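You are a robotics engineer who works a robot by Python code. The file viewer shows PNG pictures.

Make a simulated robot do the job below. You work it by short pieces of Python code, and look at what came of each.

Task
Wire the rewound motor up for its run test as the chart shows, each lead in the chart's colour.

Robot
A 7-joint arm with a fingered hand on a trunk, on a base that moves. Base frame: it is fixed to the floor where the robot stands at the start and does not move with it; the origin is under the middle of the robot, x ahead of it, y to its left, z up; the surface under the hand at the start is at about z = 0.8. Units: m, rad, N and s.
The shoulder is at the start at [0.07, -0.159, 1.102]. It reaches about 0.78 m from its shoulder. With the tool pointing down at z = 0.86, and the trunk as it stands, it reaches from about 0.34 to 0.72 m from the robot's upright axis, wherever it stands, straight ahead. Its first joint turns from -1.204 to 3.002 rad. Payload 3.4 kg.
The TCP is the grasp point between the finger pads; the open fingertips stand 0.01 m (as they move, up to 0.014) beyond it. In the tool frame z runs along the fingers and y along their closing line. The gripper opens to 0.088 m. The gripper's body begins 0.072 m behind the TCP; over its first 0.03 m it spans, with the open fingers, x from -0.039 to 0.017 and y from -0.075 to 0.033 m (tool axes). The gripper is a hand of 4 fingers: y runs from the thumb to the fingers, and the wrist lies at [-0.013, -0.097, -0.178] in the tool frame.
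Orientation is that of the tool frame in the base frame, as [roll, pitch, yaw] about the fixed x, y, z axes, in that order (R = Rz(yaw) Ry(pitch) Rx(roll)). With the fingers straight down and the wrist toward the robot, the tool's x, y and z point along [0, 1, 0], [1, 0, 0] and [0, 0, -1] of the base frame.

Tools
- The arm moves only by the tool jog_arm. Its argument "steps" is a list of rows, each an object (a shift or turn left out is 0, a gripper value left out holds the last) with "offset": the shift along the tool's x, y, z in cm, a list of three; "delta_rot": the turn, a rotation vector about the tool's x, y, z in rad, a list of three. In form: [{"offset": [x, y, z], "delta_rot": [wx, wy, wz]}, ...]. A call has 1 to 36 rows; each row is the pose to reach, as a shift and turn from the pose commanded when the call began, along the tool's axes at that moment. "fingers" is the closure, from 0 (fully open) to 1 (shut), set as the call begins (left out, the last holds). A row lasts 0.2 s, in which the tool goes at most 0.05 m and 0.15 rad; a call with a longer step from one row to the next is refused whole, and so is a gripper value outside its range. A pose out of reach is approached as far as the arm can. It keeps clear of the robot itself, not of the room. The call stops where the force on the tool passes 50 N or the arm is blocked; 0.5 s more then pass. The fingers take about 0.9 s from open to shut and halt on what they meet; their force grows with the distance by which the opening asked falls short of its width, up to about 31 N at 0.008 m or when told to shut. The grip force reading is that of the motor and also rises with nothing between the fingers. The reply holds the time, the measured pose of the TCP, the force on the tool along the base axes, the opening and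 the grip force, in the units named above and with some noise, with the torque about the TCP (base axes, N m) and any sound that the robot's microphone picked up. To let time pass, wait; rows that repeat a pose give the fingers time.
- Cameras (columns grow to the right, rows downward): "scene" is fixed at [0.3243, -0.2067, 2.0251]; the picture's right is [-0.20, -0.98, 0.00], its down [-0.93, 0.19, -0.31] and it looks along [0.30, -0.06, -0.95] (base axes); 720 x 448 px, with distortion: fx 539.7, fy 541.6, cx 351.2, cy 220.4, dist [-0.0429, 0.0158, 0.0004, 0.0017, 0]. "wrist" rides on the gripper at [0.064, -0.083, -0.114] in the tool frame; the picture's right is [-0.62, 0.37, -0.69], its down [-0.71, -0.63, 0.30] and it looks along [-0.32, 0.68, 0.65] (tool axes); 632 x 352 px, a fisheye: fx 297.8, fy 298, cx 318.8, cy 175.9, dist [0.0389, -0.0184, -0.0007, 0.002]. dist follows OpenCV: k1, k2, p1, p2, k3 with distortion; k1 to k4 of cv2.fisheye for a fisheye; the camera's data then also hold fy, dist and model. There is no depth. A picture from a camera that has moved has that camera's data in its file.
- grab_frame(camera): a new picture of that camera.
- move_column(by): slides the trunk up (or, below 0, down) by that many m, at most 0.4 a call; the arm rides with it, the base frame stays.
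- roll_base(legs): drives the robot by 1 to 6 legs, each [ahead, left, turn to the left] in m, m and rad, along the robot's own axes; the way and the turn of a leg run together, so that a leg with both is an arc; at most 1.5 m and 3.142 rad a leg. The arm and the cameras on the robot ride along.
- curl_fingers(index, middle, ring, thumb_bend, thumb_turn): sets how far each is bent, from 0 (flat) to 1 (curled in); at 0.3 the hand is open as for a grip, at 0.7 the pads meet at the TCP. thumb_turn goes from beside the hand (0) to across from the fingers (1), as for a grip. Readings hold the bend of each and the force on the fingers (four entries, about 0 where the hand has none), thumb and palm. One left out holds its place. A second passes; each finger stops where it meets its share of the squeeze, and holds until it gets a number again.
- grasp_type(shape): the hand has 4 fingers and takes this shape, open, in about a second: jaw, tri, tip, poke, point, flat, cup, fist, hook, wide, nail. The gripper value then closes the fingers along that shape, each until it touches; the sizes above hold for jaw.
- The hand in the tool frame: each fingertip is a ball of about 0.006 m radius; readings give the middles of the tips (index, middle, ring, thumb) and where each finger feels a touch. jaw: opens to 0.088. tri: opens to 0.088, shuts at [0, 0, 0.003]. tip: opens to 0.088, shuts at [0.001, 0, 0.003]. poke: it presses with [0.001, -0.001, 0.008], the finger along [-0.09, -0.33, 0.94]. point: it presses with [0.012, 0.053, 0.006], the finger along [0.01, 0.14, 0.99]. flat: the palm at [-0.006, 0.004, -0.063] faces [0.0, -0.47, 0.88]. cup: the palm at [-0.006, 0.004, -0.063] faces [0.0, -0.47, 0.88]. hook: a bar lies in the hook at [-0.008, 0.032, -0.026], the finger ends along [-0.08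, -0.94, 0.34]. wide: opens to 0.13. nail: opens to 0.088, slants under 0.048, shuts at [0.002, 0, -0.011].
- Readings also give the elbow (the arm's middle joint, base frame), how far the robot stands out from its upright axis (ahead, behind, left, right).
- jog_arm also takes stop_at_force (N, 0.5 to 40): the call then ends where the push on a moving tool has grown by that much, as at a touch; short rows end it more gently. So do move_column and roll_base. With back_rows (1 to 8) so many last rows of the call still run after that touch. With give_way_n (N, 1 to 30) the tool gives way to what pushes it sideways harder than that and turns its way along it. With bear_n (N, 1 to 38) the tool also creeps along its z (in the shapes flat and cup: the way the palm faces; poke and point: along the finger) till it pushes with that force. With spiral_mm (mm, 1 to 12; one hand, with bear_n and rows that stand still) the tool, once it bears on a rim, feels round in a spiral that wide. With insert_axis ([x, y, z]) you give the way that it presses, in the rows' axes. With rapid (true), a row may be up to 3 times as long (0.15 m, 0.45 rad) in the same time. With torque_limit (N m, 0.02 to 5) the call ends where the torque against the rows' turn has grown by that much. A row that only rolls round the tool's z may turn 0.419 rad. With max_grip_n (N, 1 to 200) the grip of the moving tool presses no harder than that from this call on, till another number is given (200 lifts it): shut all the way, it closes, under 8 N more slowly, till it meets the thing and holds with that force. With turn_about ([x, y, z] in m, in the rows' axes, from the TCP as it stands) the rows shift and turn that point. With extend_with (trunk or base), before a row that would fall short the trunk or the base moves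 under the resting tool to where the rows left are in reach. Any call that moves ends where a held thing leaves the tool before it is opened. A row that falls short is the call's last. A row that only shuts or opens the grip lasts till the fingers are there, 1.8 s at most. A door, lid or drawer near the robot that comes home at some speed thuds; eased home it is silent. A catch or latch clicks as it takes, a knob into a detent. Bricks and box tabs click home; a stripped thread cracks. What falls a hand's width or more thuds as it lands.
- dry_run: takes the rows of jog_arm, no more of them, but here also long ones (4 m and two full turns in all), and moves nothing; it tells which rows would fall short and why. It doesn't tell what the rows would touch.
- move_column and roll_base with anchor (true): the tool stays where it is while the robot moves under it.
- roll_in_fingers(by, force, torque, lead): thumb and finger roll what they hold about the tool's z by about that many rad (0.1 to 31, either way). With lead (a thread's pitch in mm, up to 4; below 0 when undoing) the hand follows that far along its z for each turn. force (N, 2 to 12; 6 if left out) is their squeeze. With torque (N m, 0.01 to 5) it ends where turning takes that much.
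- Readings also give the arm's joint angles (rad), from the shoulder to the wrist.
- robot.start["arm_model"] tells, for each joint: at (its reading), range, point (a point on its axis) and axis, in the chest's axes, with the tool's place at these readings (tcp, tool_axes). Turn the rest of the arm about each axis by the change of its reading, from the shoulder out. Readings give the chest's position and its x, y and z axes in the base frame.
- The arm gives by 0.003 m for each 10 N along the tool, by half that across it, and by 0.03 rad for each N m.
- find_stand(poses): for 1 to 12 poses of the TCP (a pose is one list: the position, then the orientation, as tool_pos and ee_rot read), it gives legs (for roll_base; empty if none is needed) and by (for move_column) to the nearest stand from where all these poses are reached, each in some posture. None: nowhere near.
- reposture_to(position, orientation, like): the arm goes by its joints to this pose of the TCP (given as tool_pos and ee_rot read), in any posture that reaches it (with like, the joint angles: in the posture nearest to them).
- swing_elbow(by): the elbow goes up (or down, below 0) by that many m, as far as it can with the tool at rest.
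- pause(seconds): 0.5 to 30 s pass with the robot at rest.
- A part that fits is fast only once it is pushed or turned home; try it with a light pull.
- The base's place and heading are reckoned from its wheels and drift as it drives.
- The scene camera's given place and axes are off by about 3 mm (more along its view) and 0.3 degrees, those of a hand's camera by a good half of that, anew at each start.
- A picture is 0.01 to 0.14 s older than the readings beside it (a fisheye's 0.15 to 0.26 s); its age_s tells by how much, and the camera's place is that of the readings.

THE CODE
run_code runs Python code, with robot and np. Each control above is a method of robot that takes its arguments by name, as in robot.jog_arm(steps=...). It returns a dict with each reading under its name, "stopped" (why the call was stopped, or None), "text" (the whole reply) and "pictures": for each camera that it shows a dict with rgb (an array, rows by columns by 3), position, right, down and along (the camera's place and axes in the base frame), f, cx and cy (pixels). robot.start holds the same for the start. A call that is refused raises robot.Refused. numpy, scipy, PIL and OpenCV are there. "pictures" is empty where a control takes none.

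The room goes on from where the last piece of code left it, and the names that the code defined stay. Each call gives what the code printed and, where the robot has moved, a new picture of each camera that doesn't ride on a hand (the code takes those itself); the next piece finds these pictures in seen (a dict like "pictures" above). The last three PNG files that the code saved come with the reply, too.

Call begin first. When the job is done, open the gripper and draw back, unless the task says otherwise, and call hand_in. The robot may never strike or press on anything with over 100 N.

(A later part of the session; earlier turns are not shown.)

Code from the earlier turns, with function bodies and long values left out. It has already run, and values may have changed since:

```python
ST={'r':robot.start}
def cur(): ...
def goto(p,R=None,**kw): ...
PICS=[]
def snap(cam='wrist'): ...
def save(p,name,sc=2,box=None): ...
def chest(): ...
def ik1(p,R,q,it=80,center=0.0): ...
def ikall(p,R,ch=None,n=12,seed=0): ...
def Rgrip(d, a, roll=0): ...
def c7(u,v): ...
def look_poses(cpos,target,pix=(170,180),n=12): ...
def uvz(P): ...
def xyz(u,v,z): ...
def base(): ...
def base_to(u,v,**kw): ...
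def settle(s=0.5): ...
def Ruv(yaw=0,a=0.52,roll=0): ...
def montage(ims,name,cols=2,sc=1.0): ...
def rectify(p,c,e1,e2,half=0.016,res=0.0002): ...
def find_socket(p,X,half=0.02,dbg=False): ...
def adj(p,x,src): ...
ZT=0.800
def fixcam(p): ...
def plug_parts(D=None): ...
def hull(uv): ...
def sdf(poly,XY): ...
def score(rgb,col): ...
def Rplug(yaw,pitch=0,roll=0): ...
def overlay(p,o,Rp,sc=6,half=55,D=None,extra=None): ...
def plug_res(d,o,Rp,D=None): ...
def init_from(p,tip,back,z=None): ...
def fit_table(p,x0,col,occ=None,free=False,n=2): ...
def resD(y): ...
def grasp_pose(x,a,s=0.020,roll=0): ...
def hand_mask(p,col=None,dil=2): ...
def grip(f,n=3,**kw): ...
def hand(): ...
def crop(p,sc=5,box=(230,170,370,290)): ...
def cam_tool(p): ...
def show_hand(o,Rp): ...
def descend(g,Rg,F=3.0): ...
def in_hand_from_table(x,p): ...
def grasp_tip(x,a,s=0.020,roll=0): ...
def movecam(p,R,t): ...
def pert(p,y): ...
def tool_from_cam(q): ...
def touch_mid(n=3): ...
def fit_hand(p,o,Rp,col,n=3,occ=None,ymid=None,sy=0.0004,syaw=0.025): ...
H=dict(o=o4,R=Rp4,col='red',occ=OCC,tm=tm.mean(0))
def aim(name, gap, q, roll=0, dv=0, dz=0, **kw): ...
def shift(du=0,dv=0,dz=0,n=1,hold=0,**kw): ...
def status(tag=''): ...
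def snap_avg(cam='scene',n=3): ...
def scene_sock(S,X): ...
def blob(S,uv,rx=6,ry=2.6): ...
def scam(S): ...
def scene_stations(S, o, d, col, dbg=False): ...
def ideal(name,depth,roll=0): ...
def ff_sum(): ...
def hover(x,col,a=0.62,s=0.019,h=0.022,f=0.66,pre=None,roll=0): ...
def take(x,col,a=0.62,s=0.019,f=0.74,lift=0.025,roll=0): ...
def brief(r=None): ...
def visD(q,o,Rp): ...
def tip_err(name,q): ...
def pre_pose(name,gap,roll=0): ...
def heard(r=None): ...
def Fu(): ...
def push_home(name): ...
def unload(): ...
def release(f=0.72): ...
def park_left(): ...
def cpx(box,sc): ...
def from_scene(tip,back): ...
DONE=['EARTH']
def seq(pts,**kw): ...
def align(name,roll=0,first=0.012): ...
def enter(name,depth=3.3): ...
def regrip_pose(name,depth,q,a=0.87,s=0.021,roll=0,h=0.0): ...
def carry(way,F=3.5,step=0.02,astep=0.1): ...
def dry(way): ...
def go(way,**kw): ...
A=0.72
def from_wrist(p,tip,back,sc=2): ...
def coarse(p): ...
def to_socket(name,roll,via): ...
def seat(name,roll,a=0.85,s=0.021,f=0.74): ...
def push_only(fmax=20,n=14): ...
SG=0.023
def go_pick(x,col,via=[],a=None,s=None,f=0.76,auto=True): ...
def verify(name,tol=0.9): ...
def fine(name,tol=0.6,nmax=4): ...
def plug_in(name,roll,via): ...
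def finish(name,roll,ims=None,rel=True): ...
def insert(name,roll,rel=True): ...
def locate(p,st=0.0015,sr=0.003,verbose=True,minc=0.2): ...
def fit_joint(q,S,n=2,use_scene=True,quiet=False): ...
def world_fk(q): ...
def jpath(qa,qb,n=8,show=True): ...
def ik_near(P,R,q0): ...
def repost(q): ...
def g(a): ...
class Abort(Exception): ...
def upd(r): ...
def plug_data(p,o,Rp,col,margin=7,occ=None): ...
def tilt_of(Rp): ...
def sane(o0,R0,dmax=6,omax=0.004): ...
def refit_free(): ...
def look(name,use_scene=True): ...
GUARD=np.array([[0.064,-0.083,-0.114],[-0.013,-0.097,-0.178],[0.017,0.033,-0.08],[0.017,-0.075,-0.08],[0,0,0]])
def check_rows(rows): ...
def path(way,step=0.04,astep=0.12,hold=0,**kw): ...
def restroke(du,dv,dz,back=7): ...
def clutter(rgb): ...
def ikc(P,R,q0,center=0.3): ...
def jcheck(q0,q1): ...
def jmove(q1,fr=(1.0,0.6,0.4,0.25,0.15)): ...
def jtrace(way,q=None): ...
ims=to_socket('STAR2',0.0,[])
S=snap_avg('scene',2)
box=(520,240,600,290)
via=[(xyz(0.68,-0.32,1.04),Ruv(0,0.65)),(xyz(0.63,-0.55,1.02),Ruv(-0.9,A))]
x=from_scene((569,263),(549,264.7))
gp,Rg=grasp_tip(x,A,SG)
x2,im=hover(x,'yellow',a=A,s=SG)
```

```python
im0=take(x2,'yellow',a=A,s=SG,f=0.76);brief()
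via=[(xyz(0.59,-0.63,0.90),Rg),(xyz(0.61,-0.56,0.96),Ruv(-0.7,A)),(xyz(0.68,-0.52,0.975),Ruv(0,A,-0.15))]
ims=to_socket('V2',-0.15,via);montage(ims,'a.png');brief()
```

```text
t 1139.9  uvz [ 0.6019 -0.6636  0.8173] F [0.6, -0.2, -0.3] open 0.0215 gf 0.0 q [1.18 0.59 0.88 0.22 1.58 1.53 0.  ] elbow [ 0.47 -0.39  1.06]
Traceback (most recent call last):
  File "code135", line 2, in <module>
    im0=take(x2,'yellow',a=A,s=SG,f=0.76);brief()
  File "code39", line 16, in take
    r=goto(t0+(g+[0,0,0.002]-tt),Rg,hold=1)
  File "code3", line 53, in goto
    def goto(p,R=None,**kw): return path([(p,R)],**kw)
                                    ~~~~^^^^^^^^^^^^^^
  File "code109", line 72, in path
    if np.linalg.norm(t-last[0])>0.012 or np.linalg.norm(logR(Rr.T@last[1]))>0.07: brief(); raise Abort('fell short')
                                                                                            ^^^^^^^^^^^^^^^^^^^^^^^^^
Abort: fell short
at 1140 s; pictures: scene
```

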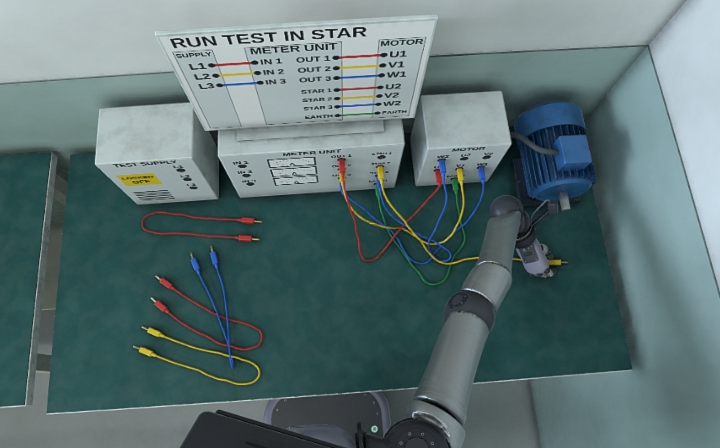

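```python
print(ST['r']['text'][:300])
t,Rr=cur();path([(t+[0,0,0.05],Rg),(t+[0,0,0.15],Rg)],step=0.02,hold=1);brief()
r=upd(robot.move_column(by=-0.08));brief();print(r['chest position'])
p=fixcam(snap());save(p,'w.png',2)
```

```text
t: 1139.9
tool_pos: [0.5135, -0.7342, 0.8173]
ee_rot: [-3.138, -0.719, -1.686]
contact_force: [0.6, -0.2, -0.3]
moment: [0.0, -0.02, -0.02]
opening: 0.0215
gripper_force: 0.0
shape: tip
bend: [0.6, 0.93, 0.95, 0.6, 1.0]
finger forces: [0.0, 0.0, 0.0, 0.0, 0.1, 0.0]
fingertips: [[0.0007, 0.0153, 0.00
t 1142.2  uvz [ 0.6011 -0.664   0.9662] F [-0.3, -0.1, 0.3] open 0.0212 gf 0.0 q [1.83 0.92 0.7  0.97 1.43 1.79 0.17] elbow [ 0.43 -0.47  1.2 ]
t 1143.7  uvz [ 0.6013 -0.6639  0.8897] F [0.6, -0.1, -0.1] open 0.0212 gf 0.0 q [1.86 0.91 0.66 0.97 1.46 1.78 0.16] elbow [ 0.43 -0.47  1.12]
[0.1638, -0.1211, 1.0898]
at 1144 s; pictures: scene, w.png
```

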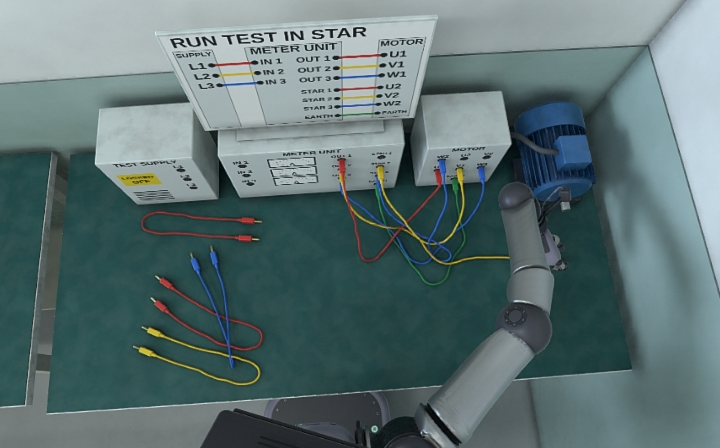

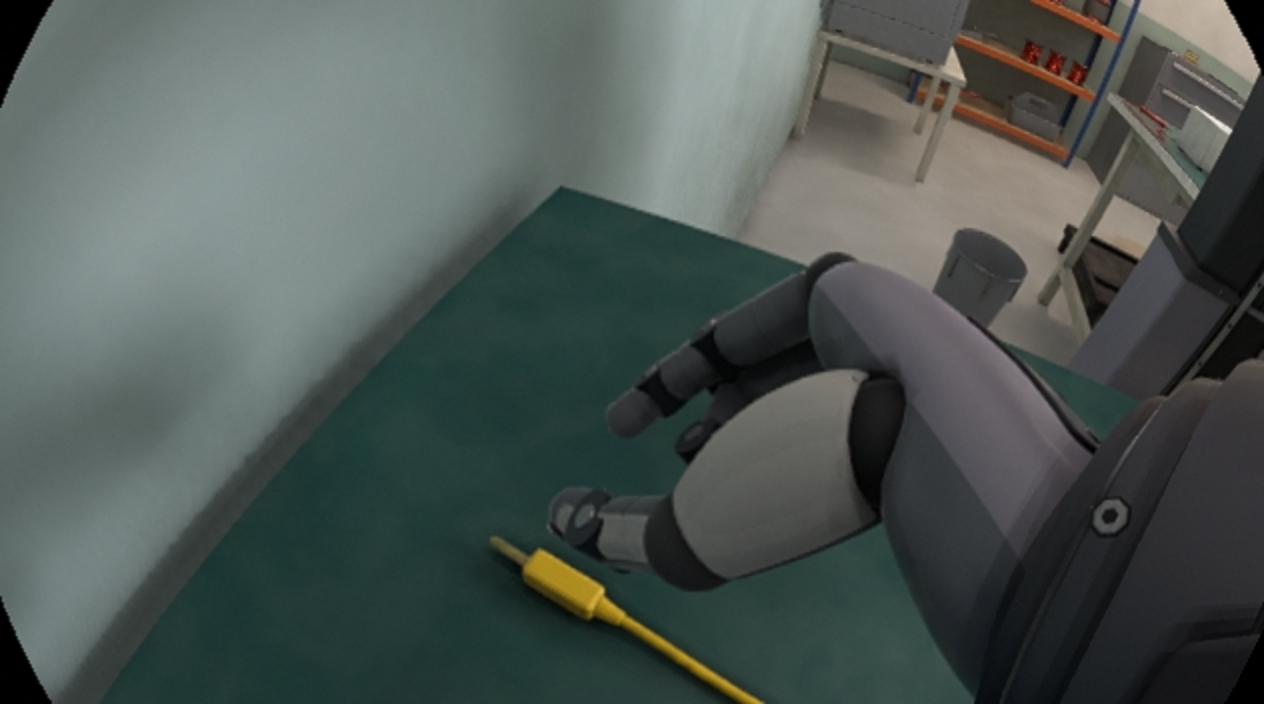

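```python
x=from_wrist(p,(491,539),(600,604))
x,ims0=go_pick(x,'yellow',via=[],f=0.76,auto=True);brief()
if ims0:
    montage(ims0,'m.png'); t,Rr=cur(); path([(t+xyz(-0.01,0.03,0.04),Rr)],step=0.02,hold=1)
    r=upd(robot.move_column(by=0.08));brief();print(r['chest position'])
```

```text
plug face uvz [ 0.605 -0.688  0.806] yaw rel -96
hover fit shift mm [0.6 0.5] deg -0.8 rms 0.127 pose err [-1.3  0.6 -3.4]
t 1145.5  uvz [ 0.6067 -0.6625  0.828 ] F [-0.3, 0.1, -0.5] open 0.0289 gf 0.1 q [1.52 0.72 0.74 0.52 1.62 1.73 0.1 ] elbow [ 0.47 -0.43  1.06]
down 2 TCP-g [-1.   1.1  0.2] ff [0.0, 0.0, 0.0, 0.1, 0.4, 0.0]
in hand: face [16.1 -1.1 19.8] tip [29.6 -1.3 31.8] tilt 41.6 yaw -0.7 roll -0.4
open 0.0074 gf 8.9 ff [8.6, 0.0, 0.0, 0.0, 8.6, 0.0] tips [[1.2, 9.1, 3.2], [-7.4, -1.9, -48.4], [0.8, -9.4, 1.1]] touch [[0.0007, 0.0064, 0.0031], None, None, [0.0003, -0.0059, 0.0031]] F [-0.13, 0.19, -0.05]
open 0.0073 gf 8.8 ff [8.6, 0.1, 0.0, 0.0, 8.6, 0.0] tips [[1.2, 9.1, 3.2], [-7.4, -1.9, -48.4], [0.8, -9.4, 1.1]] touch [[0.001, 0.0053, 0.0028], None, None, [0.0004, -0.0055, 0.0023]] F [0.14, 0.08, 0.34]
in hand: face [16.3  0.2 19.3] tip [29.4  0.4 31.6] tilt 43.1 yaw 0.7 roll 0.2
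t 1154.9  uvz [ 0.61   -0.6638  0.834 ] F [1.0, -0.2, 0.6] open 0.0073 gf 8.8 q [1.5  0.7  0.74 0.45 1.63 1.74 0.08] elbow [ 0.47 -0.42  1.05]
t 1157.4  uvz [ 0.5995 -0.632   0.9546] F [0.3, -0.3, -0.1] open 0.0073 gf 9.0 q [1.79 0.85 0.69 0.92 1.57 1.85 0.3 ] elbow [ 0.44 -0.45  1.19]
[0.1647, -0.1227, 1.1708]
at 1157 s; pictures: scene, m.png
```

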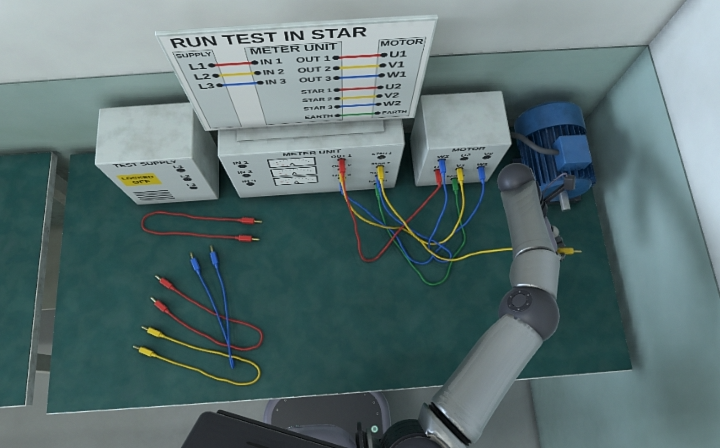

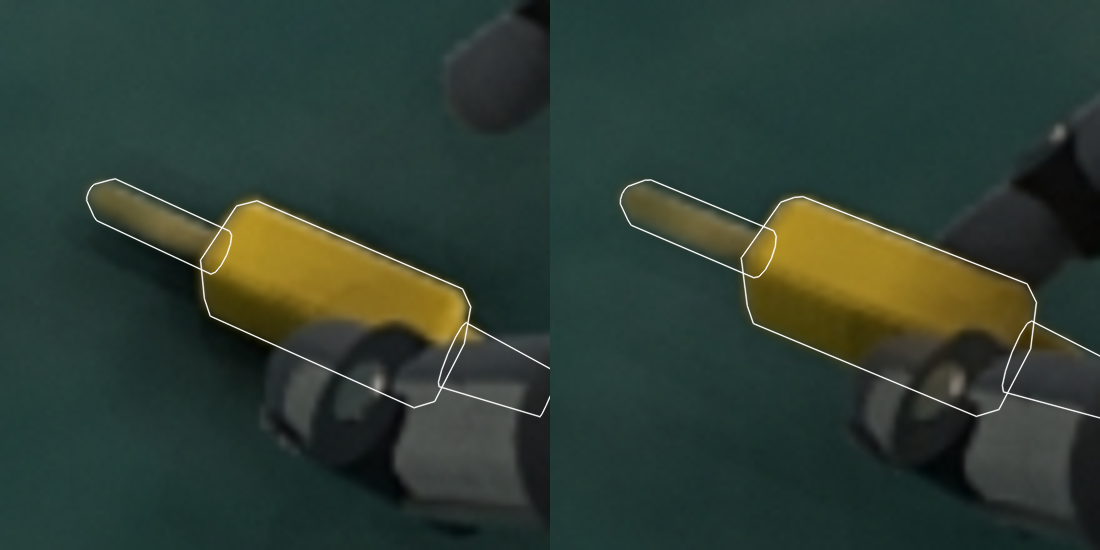

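```python
via=[(xyz(0.61,-0.56,0.98),Ruv(-0.8,A)),(xyz(0.68,-0.52,0.985),Ruv(0,A,-0.15))]
ims=to_socket('V2',-0.15,via);montage(ims,'a.png');brief()
```

```text
TCP [ 728.  -509.8  961. ] F [-0.5 -0.5 -0.6] ff 8.1 8.3 tips [[0.9, 10.0, 3.9], [1.1, -10.0, 2.9]]  
in hand: face [16.7  0.3 19.9] tip [30.6  0.6 31.3] tilt 39.2 yaw 0.8 roll -0.0
t 1164.4  uvz [ 0.7502 -0.5086  0.9553] F [1.1, 0.2, -0.5] open 0.005 gf 8.8 q [ 2.15  0.96  0.44  1.73  0.65  1.13 -0.23] elbow [ 0.4  -0.48  1.24]
locate ['U2', 'V2'] dt [ 0.2 -0.8 -0. ] dr [-0.  -0.1 -0.4] rms px 0.01
  scene [(34, -0.2), (154, -0.14)] used 1 in hand: face [16.8  0.3 19.7] tip [30.8  0.4 31. ] tilt 38.8 yaw 0.6 roll 0.1
  tip rel V2 (u,v,z) mm [-27.6   0.6   0.1] yaw,pitch deg [0.3 0.4]
locate ['U2', 'V2'] dt [ 0.3 -0.  -0.3] dr [ 0.6 -0.1 -0.4] rms px 0.01
  scene [(29, -0.5), (165, -0.18)] used 1 in hand: face [16.6  0.4 20.2] tip [30.6  0.6 31.5] tilt 39.1 yaw 0.7 roll 0.2
  tip rel V2 (u,v,z) mm [-13.4   0.3  -0.9] yaw,pitch deg [ 0.2 -0.4]
locate ['U2', 'V2'] dt [ 0.8 -1.   0.6] dr [-1.2 -0.4  1.2] rms px 0.02
  scene [(18, -0.0), (162, -0.03)] used 2 in hand: face [17.6 -0.7 18.6] tip [32.2 -1.  29.1] tilt 35.7 yaw -1.1 roll 0.1
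  tip rel V2 (u,v,z) mm [-2.9  1.2  2.1] yaw,pitch deg [1.9 2.6]
locate ['U2', 'V2'] dt [ 0.2 -0.3  0.1] dr [-0.2 -0.1  0.1] rms px 0.0
  scene [(20, 0.04), (151, -0.11)] used 2 in hand: face [17.7 -0.8 18.5] tip [32.3 -1.  29. ] tilt 35.7 yaw -0.9 roll 0.1
  tip rel V2 (u,v,z) mm [-2.5 -1.   1.2] yaw,pitch deg [1.8 2.7]
locate ['U2', 'V2'] dt [ 1.  -0.4  0.2] dr [-0.3 -0.5  0.5] rms px 0.01
  scene [(22, -0.04), (157, -0.08)] used 2 in hand: face [17.  -0.6 18.7] tip [31.1 -0.6 29.9] tilt 38.4 yaw -0.0 roll 0.2
  tip rel V2 (u,v,z) mm [-3.6 -0.5  0.4] yaw,pitch deg [0.5 0.1]
t 1172.9  uvz [ 0.7739 -0.5118  0.9543] F [-0.4, -0.2, 0.2] open 0.0044 gf 8.8 q [ 2.09  0.88  0.48  1.6   0.73  1.08 -0.26] elbow [ 0.42 -0.46  1.24]
at 1173 s; pictures: scene, f.png, a.png
```

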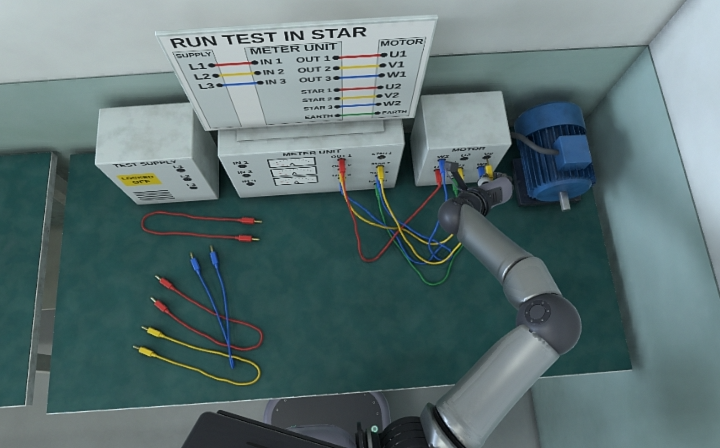

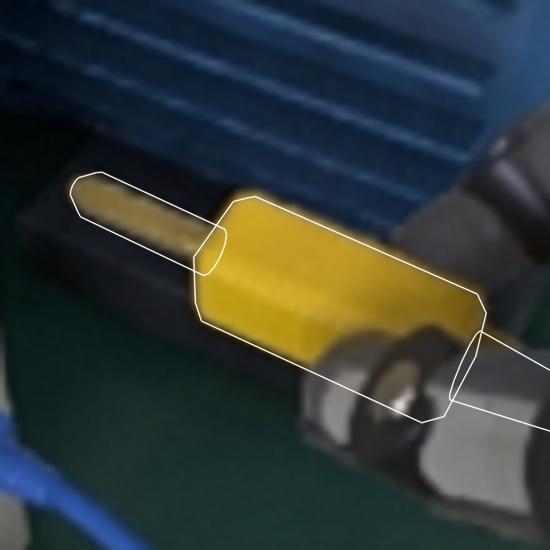

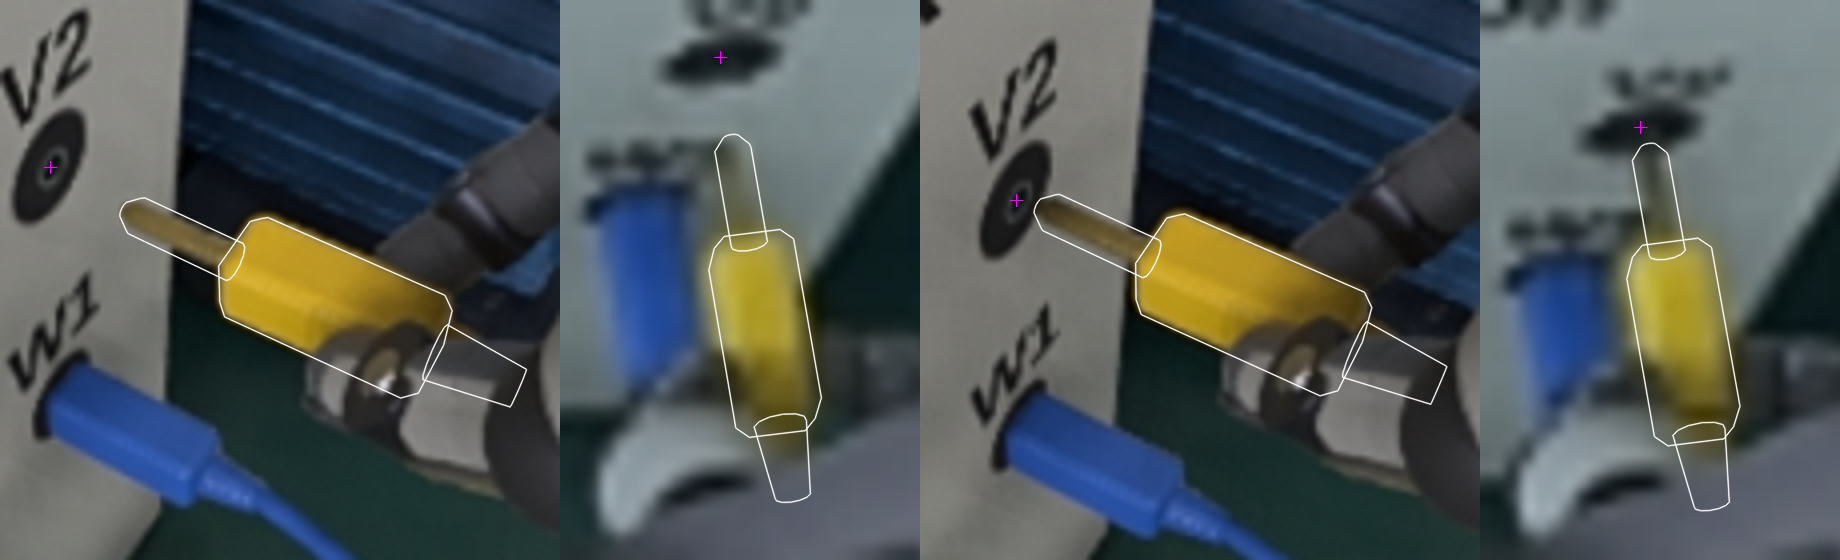

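```python
print(insert('V2',-0.15),DONE);brief()
```

```text
enter TCP [ 779.3 -512.5  954.3] F [-3.6 -0.5  0.2] ff 18.1 18.4 tips [[1.1, 8.0, 3.5], [-0.3, -10.0, 2.4]]  
locate ['U2'] dt [ 0.6 -0.3  0.4] dr [-0.3 -0.4  0.1] rms px 0.0
  scene [(20, -0.04), (158, -0.08)] used 2 in hand: face [16.5 -2.5 17.3] tip [31.3 -4.3 27.4] tilt 34.4 yaw -5.6 roll -0.2
Traceback (most recent call last):
  File "code85", line 19, in insert
    ok,im1=enter(name)
           ~~~~~^^^^^^
  File "code48", line 27, in enter
    F=Fu(); q,im=look(name); e=H['err']
                 ~~~~^^^^^^
  File "code109", line 51, in look
    sane(o0,R0)
    ~~~~^^^^^^^
  File "code109", line 38, in sane
    raise Abort('fit jumped: %.1f deg, %.1f mm'%(da,do*1000))
Abort: fit jumped: 6.9 deg, 2.5 mm
at 1175 s; pictures: scene, f.png
```

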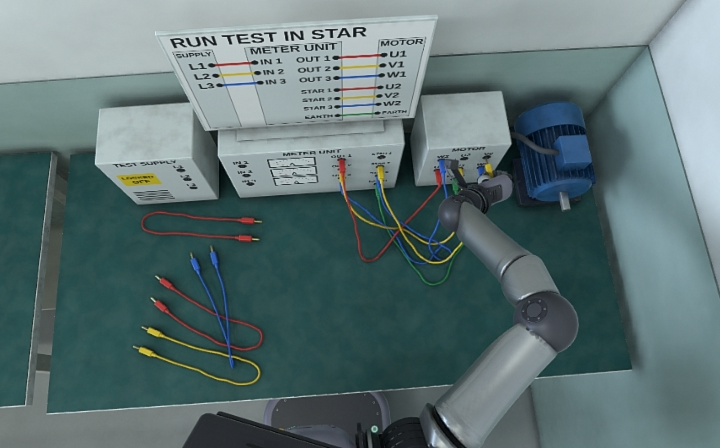

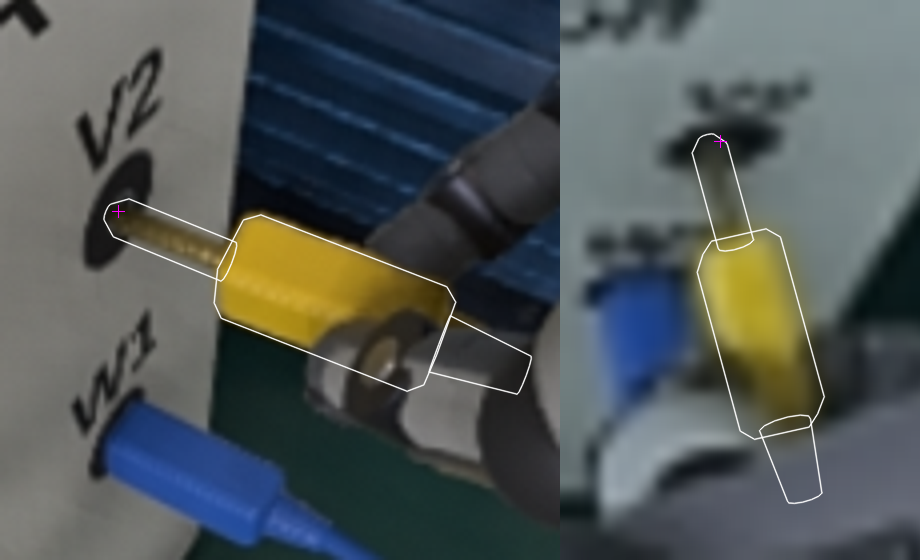

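```python
H['o'],H['R']=H['bad']
shift(-0.008,n=2,hold=1);status()
try: q,im=look('V2')
except Abort as e:
    print(e); H['o'],H['R']=H['bad']; q,im=look('V2')
E=[]
for i in range(2): q,im=look('V2');E.append(H['err'])
print(np.mean(E,0));save(im,'a.png',1.5);hand()
```

```text
TCP [ 773.8 -513.   955. ] F [-0.4 -0.7  0.3] ff 8.7 8.8 tips [[1.1, 8.0, 3.5], [3.0, -10.6, 3.2]]  
locate ['U2', 'V2'] dt [ 0.5 -0.  -0.1] dr [-0.2 -0.2  0.7] rms px 0.01
  scene [(17, 1.14), (136, 0.27)] used 2 in hand: face [18.6  1.4 17.5] tip [33.   3.4 28.1] tilt 36.4 yaw 6.3 roll 0.5
fit jumped: 12.2 deg, 4.5 mm
locate ['U2', 'V2'] dt [ 0.5  0.  -0.1] dr [ 0.3 -0.3 -0.1] rms px 0.01
  scene [(21, 0.07), (141, -0.18)] used 2 in hand: face [18.5  1.5 17.6] tip [32.9  3.5 28.2] tilt 36.5 yaw 6.5 roll 0.4
  tip rel V2 (u,v,z) mm [-4.5 -5.3  3.5] yaw,pitch deg [-5.7  3. ]
locate ['U2', 'V2'] dt [ 0.5  0.  -0.1] dr [ 0.2 -0.2  0.1] rms px 0.0
  scene [(20, 0.06), (142, -0.15)] used 2 in hand: face [18.5  1.4 17.5] tip [32.8  3.6 28.3] tilt 37.0 yaw 6.8 roll 0.4
  tip rel V2 (u,v,z) mm [-4.5 -5.4  3.4] yaw,pitch deg [-6.1  2.5]
locate ['U2', 'V2'] dt [ 0.4  0.1 -0.1] dr [ 0.2 -0.2  0.1] rms px 0.0
  scene [(24, -0.06), (154, -0.08)] used 2 in hand: face [17.9 -1.3 16.7] tip [32.7 -1.3 26.9] tilt 34.6 yaw 0.2 roll -0.2
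Traceback (most recent call last):
  File "code140", line 8, in <module>
    for i in range(2): q,im=look('V2');E.append(H['err'])
                            ~~~~^^^^^^
  File "code109", line 51, in look
    sane(o0,R0)
    ~~~~^^^^^^^
  File "code109", line 38, in sane
    raise Abort('fit jumped: %.1f deg, %.1f mm'%(da,do*1000))
Abort: fit jumped: 7.1 deg, 2.9 mm
at 1178 s; pictures: scene, f.png
```

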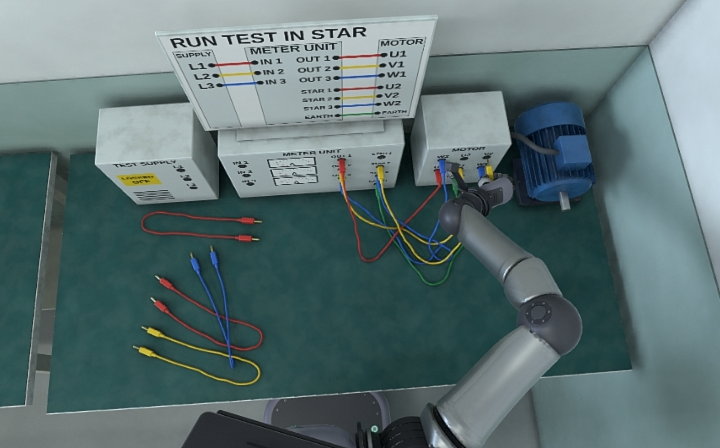

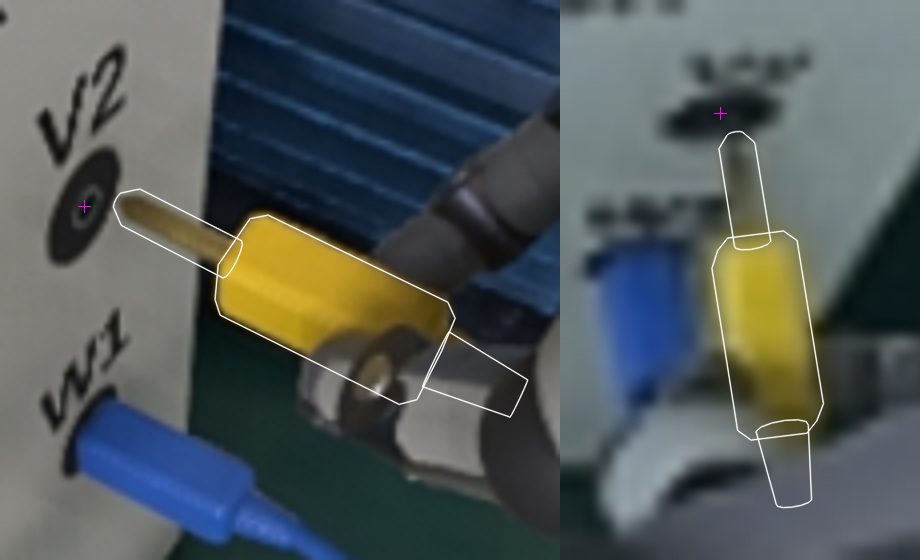

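```python
H['o'],H['R']=H['bad']
def look2(name):
    try: return look(name)
    except Abort as e:
        print(e)
        o,Rp=H['bad']
        if np.linalg.norm(o-H['o'])>0.006 or not 27<tilt_of(Rp)<56 or abs(Rp[1,0])>0.2: raise
        H['o'],H['R']=o,Rp; return look(name)
for i in range(4):
    q,im=look2('V2');status()
save(im,'a.png',1.5);hand()
```

```text
locate ['U2', 'V2'] dt [ 0.5  0.  -0.1] dr [ 0.2 -0.2  0.1] rms px 0.0
  scene [(25, -0.03), (154, -0.08)] used 2 in hand: face [17.1 -1.3 17.6] tip [31.5 -1.4 28.5] tilt 37.0 yaw -0.1 roll -0.1
  tip rel V2 (u,v,z) mm [-5.4 -0.7  1.7] yaw,pitch deg [0.8 1.5]
 TCP [ 773.6 -513.   954.7] F [ 0.2  0.3 -0.4] ff 8.4 8.5 tips [[1.1, 8.0, 3.5], [0.1, -10.1, 3.0]]  
locate ['U2', 'V2'] dt [ 0.5  0.  -0.1] dr [ 0.2 -0.2  0.1] rms px 0.0
  scene [(24, -0.03), (154, -0.07)] used 2 in hand: face [17.1 -1.3 17.7] tip [31.5 -1.3 28.5] tilt 36.9 yaw 0.0 roll -0.1
  tip rel V2 (u,v,z) mm [-5.4 -0.7  1.8] yaw,pitch deg [0.6 1.6]
 TCP [ 773.6 -513.   954.7] F [-0.2  0.1 -0.1] ff 8.4 8.5 tips [[1.1, 8.0, 3.5], [0.1, -10.1, 3.0]]  
locate ['U2', 'V2'] dt [ 0.4  0.1 -0.1] dr [ 0.1 -0.2  0.2] rms px 0.0
  scene [(25, -0.03), (154, -0.07)] used 2 in hand: face [17.1 -1.3 17.7] tip [31.5 -1.4 28.4] tilt 36.8 yaw -0.1 roll -0.1
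  tip rel V2 (u,v,z) mm [-5.4 -0.6  1.8] yaw,pitch deg [0.8 1.7]
 TCP [ 773.6 -513.   954.7] F [-0.1  0.1 -0.3] ff 8.4 8.5 tips [[1.1, 8.0, 3.5], [0.1, -10.1, 3.0]]  
locate ['U2', 'V2'] dt [ 0.4  0.1 -0.1] dr [ 0.2 -0.2  0.1] rms px 0.0
  scene [(23, 0.0), (152, -0.08)] used 2 in hand: face [17.4 -0.9 17.5] tip [31.7 -0.5 28.4] tilt 37.4 yaw 1.4 roll 0.0
  tip rel V2 (u,v,z) mm [-5.3 -1.5  2.1] yaw,pitch deg [-0.8  1.3]
 TCP [ 773.6 -513.   954.7] F [ 0.1  0.2 -0.2] ff 8.7 8.8 tips [[1.1, 8.0, 3.5], [0.5, -11.5, 2.3]]  
open 0.0075 gf 9.0 ff [8.7, 0.0, 0.0, 0.0, 8.8, 0.0] tips [[1.1, 8.0, 3.5], [-7.9, -1.9, -50.4], [0.5, -11.5, 2.3]] touch [[0.0007, 0.0047, 0.0034], None, None, [0.0014, -0.0073, 0.0021]] F [0.14, 0.22, -0.23]
at 1180 s; pictures: scene, a.png
```

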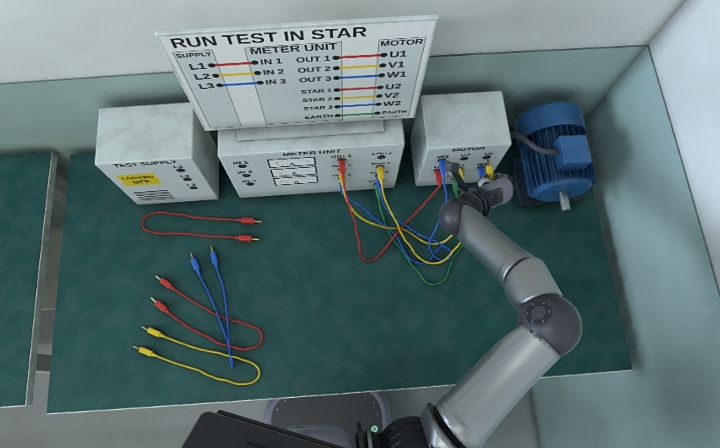

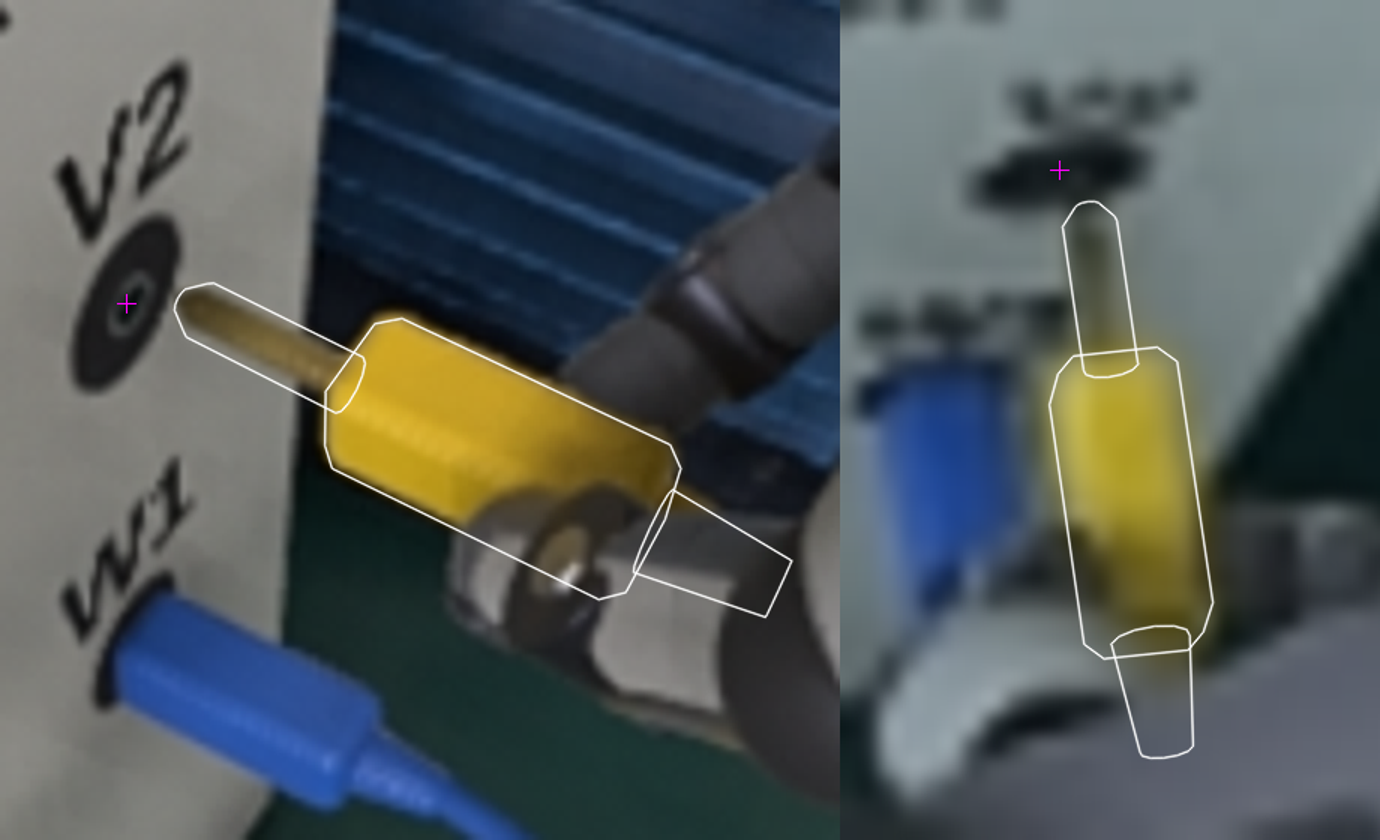

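```python
look1=look
def look(name):
    try: return look1(name)
    except Abort as e:
        print(e)
        if 'fit jumped' not in str(e): raise
        o,Rp=H['bad']
        if np.linalg.norm(o-H['o'])>0.006 or not 27<tilt_of(Rp)<56 or abs(Rp[1,0])>0.2: raise
        H['o'],H['R']=o,Rp; return look1(name)
im=fine('V2');good=verify('V2');print(good)
if good:
    ok,im1=enter('V2');save(im1,'a.png',1.5)
```

```text
locate ['U2', 'V2'] dt [ 1.  -0.6  0.1] dr [-0.5 -0.4  1. ] rms px 0.02
  scene [(20, -0.11), (165, 0.08)] used 2 in hand: face [17.4 -0.8 17.5] tip [31.8 -0.6 28.3] tilt 37.0 yaw 0.8 roll 0.0
  tip rel V2 (u,v,z) mm [-3.2  1.2 -0.4] yaw,pitch deg [-0.1  1.6]
locate ['U2'] dt [0.7 0.4 0.1] dr [ 0.2 -0.4  0.3] rms px 0.0
  scene [(20, -0.03), (159, 0.02)] used 2 in hand: face [17.8 -0.9 17.2] tip [32.6 -0.9 27.4] tilt 34.6 yaw 0.1 roll -0.0
  tip rel V2 (u,v,z) mm [-2.3  1.3  0.8] yaw,pitch deg [0.9 3.9]
locate ['U2', 'V2'] dt [ 0.6 -0.1 -0.2] dr [-0.2 -0.2  0.7] rms px 0.01
  scene [(18, -0.01), (155, 0.01)] used 2 in hand: face [18.  -1.  17.2] tip [32.6 -0.8 27.7] tilt 35.4 yaw 0.7 roll 0.1
  tip rel V2 (u,v,z) mm [-2.6 -0.3  0.4] yaw,pitch deg [0.3 3.2]
locate ['U2', 'V2'] dt [ 0.6 -0.1 -0.2] dr [-0.1 -0.2  0.7] rms px 0.01
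  scene [(17, -0.01), (159, -0.02)] used 2 in hand: face [18.  -1.  17.2] tip [32.9 -1.1 27.3] tilt 34.2 yaw -0.0 roll 0.0
  tip rel V2 (u,v,z) mm [-2.6  0.   0.8] yaw,pitch deg [1.2 4.3]
True
enter TCP [ 781.9 -511.   952. ] F [ 0.2 -0.2 -0. ] ff 8.8 8.8 tips [[1.1, 8.0, 3.5], [0.5, -11.5, 2.3]]  
locate ['U2'] dt [ 0.3 -0.7  0.5] dr [-0.4 -0.2 -0.1] rms px 0.0
  scene [(18, -0.01), (147, -0.01)] used 2 in hand: face [17.8 -0.9 16.8] tip [32.6 -0.7 27.1] tilt 34.7 yaw 0.7 roll -0.3
  tip rel V2 (u,v,z) mm [2.5 0.2 0.9] yaw,pitch deg [0.3 3.9]
IN
at 1188 s; pictures: scene, a.png
```

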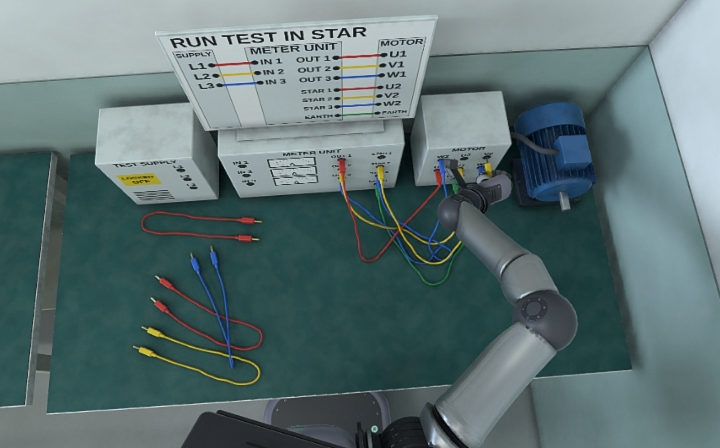

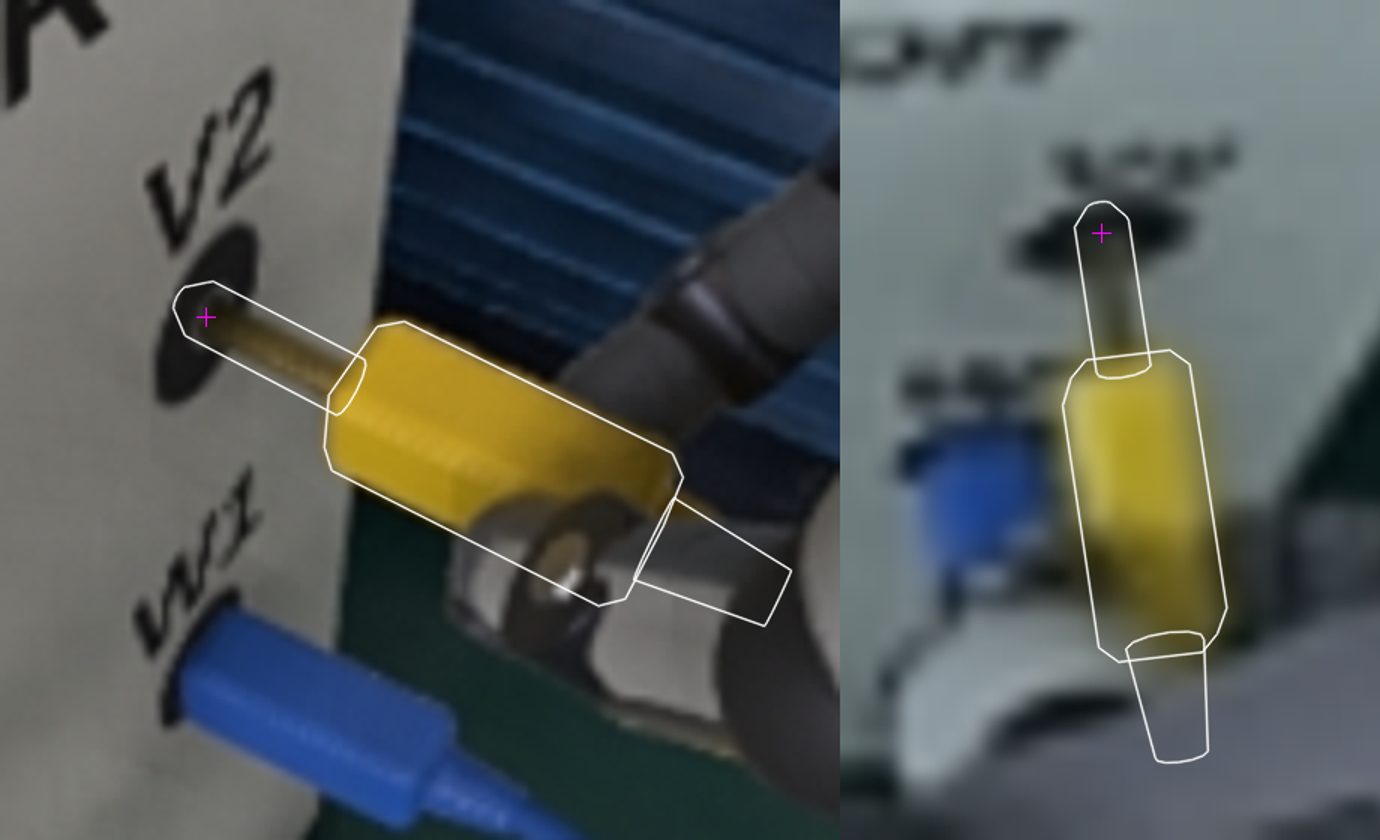

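```python
H['ang']=np.radians([0.3,2.5])
print(finish('V2',-0.15,[im1]),DONE);brief()
```

```text
mid TCP [ 789.  -511.9  952.5] F [-3.4 -0.4  0.1] ff 18.4 18.4 tips [[1.1, 8.0, 3.5], [0.8, -9.8, 2.1]]  
at catch TCP [ 790.6 -512.   953.4] F [-7.   0.7  0.2] ff 19.5 20.0 tips [[1.1, 8.0, 3.5], [0.8, -9.8, 2.1]]  
unloaded TCP [ 790.5 -511.7  951.9] F [ 0.4  0.9 -0.2] ff 8.2 9.2 tips [[1.1, 8.0, 3.5], [2.7, -10.9, 2.5]]  
locate ['U2', 'V2'] dt [ 0.7 -0.4 -0. ] dr [ 0.  -0.3  0.1] rms px 0.01
locate ['U2', 'V2'] dt [ 1.2 -0.1  0.2] dr [ 0.4 -0.6 -0.1] rms px 0.01
regrip off [-0.2  0.1  0.9]
open 0.005 gf 22.0 ff [20.5, 0.0, 0.1, 0.0, 20.7, 0.1] tips [[0.6, 7.8, 2.7], [-7.6, -2.1, -49.2], [0.4, -9.9, 1.4]] touch [[0.0014, 0.0057, 0.0034], None, None, [-0.0003, -0.0063, 0.0032]] F [-0.09, 0.49, 0.04]
  push 0 [-2.1  0.4  0. ] 790.9  [ 0.01 -0.01 -0.03] [0.6, 0.4]
  push 1 [-4.7  0.5  0.8] 791.2  [ 0.01 -0.01 -0.02] [0.6, 0.4]
  push 2 [-7.2  0.3 -0.2] 790.6  [0.04 0.02 0.01] [0.6, -1.1]
  push 3 [-9.2  0.8 -0.2] 792.5  [-0.01  0.01 -0.01] [0.6, -1.1]
  push 4 [-11.5   1.2  -0.1] 793.1  [ 0.    0.04 -0.04] [0.6, -1.1]
  push 5 [-9.2  0.   0. ] 796.3 heard: snap [ 0.01 -0.01 -0.03] [0.6, -0.3]
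  push 6 [-9.7  0.5  0.2] 798.1  [-0.01  0.05 -0.03] [0.6, -0.5]
  push 7 [-13.6   0.6   0.5] 798.4  [0.03 0.04 0.  ] [0.6, -0.3]
unloaded TCP [ 794.8 -510.3  952.4] F [ 0.6 -0.1 -0.5] ff 20.2 19.9 tips [[1.3, 9.1, 3.7], [2.0, -9.1, 2.3]]  
True ['EARTH', 'MEARTH', 'W1', 'OUT3', 'OUT2', 'V1', 'U1', 'OUT1', 'W2', 'STAR3', 'STAR2', 'V2']
t 1212.9  uvz [ 0.7435 -0.5108  1.0131] F [-0.7, 0.1, -0.3] open 0.024 gf 0.0 q [ 2.32  1.11  0.44  1.87  0.51  1.2  -0.21] elbow [ 0.36 -0.5   1.24]
at 1213 s; pictures: scene, m.png
```

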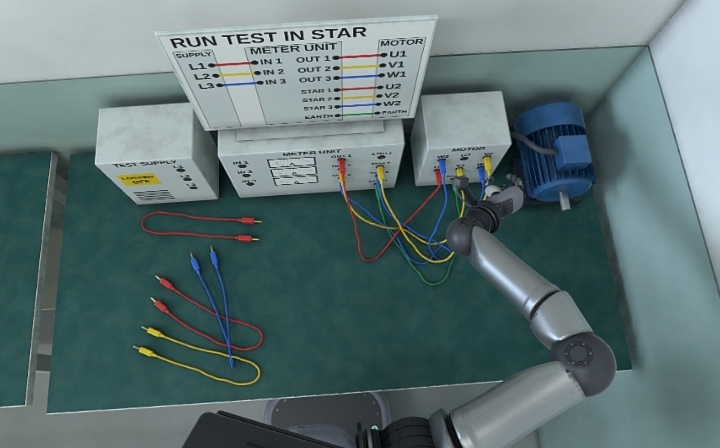

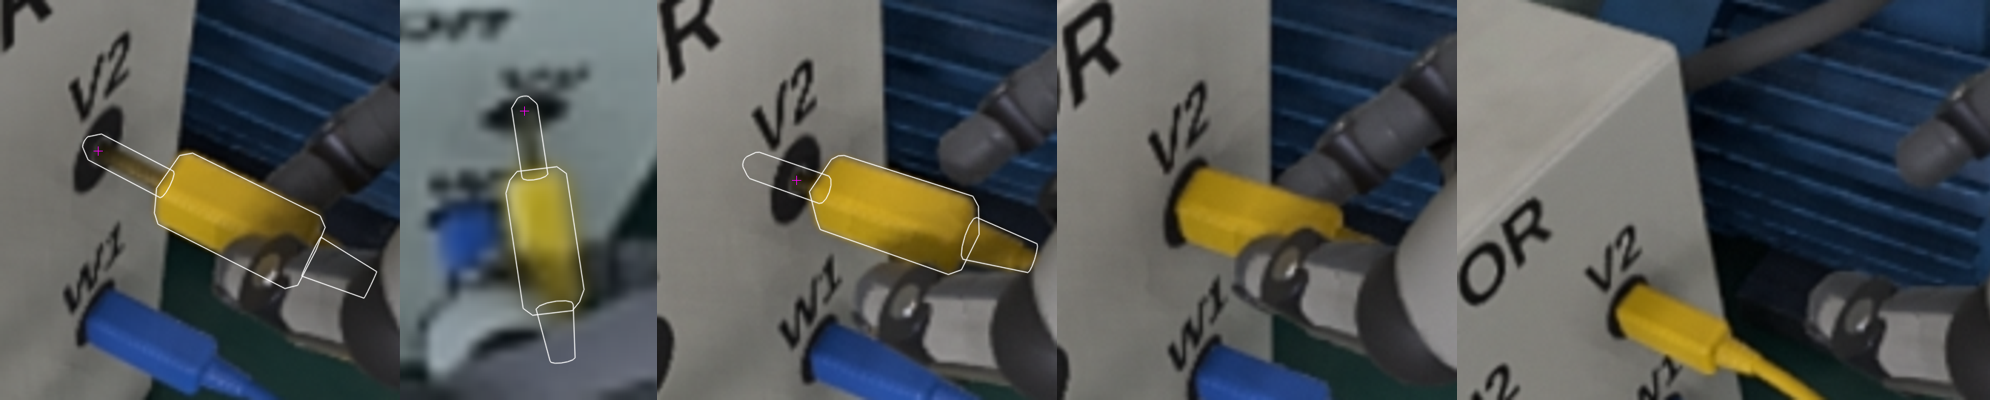

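```python
S=snap_avg('scene',3);box=(130,195,280,275);save(S,'s.png',10,box)
xr=from_scene((259,239),(238,238));xr2=from_scene((261.5,221.5),(240,220))
def grasp_rev(x,a,s=0.016):
    d=np.array([np.cos(x[3]),np.sin(x[3]),0]); Rr=Rgrip(-d,a,0)
    tips=np.array([x[0],x[1],ZT+0.0075])-d*s
    return tips-Rr@[0.0005,0,0.003],Rr
for a in (0.1,0.3,0.5):
    gp,Rg=grasp_rev(xr,a)
    way=[(xyz(0.68,-0.45,1.06),Ruv(0,0.6)),(xyz(0.68,-0.15,1.06),Ruv(0.7,0.4)),(gp+[0,0,0.12],Rg),(gp,Rg)]
    print(a,dry(way)[:200],jtrace(way));print(np.round(uvz(gp+GUARD@Rg.T),3).tolist())
for uv_ in ((0.52,-0.15),(0.52,-0.25),(0.56,-0.1)):
    P_=xyz(*uv_,0.81);R_=Ruv(-1.5,A)
    print(uv_,[(round(m,2),np.round(q,2).tolist()) for m,q,el in sorted(ikall(P_,R_,n=10),key=lambda a:-a[0])[:2]])
```

```text
plug face uvz [0.715 0.031 0.806] yaw rel -97
plug face uvz [0.758 0.024 0.806] yaw rel -98
0.1 every row is in reach (array([ 1.63, -0.2 ,  0.8 ,  1.22,  1.1 ,  0.84, -1.15]), np.float64(0.0))
[[0.641, 0.108, 0.93], [0.617, 0.027, 0.986], [0.751, 0.051, 0.892], [0.644, 0.064, 0.892], [0.717, 0.046, 0.81]]
0.3 every row is in reach (array([ 1.62, -0.08,  0.81,  1.34,  0.85,  0.72, -0.89]), np.float64(0.0))
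[[0.638, 0.083, 0.938], [0.613, -0.007, 0.976], [0.749, 0.034, 0.892], [0.641, 0.047, 0.892], [0.717, 0.045, 0.81]]
0.5 every row is in reach (array([ 1.55,  0.05,  0.86,  1.42,  0.53,  0.65, -0.64]), np.float64(0.0))
[[0.635, 0.056, 0.941], [0.609, -0.039, 0.96], [0.747, 0.018, 0.888], [0.639, 0.031, 0.888], [0.717, 0.045, 0.81]]
(0.52, -0.15) [(np.float64(0.3), [1.54, -0.1, 0.75, 1.28, -0.93, -1.64, -1.83]), (np.float64(0.3), [1.54, -0.1, 0.75, 1.28, -0.93, -1.64, -1.83])]
(0.52, -0.25) [(np.float64(0.5), [1.67, 0.09, 0.57, 1.53, -0.96, -1.48, -1.92]), (np.float64(0.49), [1.67, 0.09, 0.57, 1.53, -0.96, -1.47, -1.92])]
(0.56, -0.1) [(np.float64(0.12), [1.38, -0.28, 0.8, 0.82, -0.97, -1.84, -1.97]), (np.float64(0.12), [1.38, -0.28, 0.8, 0.82, -0.97, -1.84, -1.97])]
at 1213 s; pictures: scene, s.png
```

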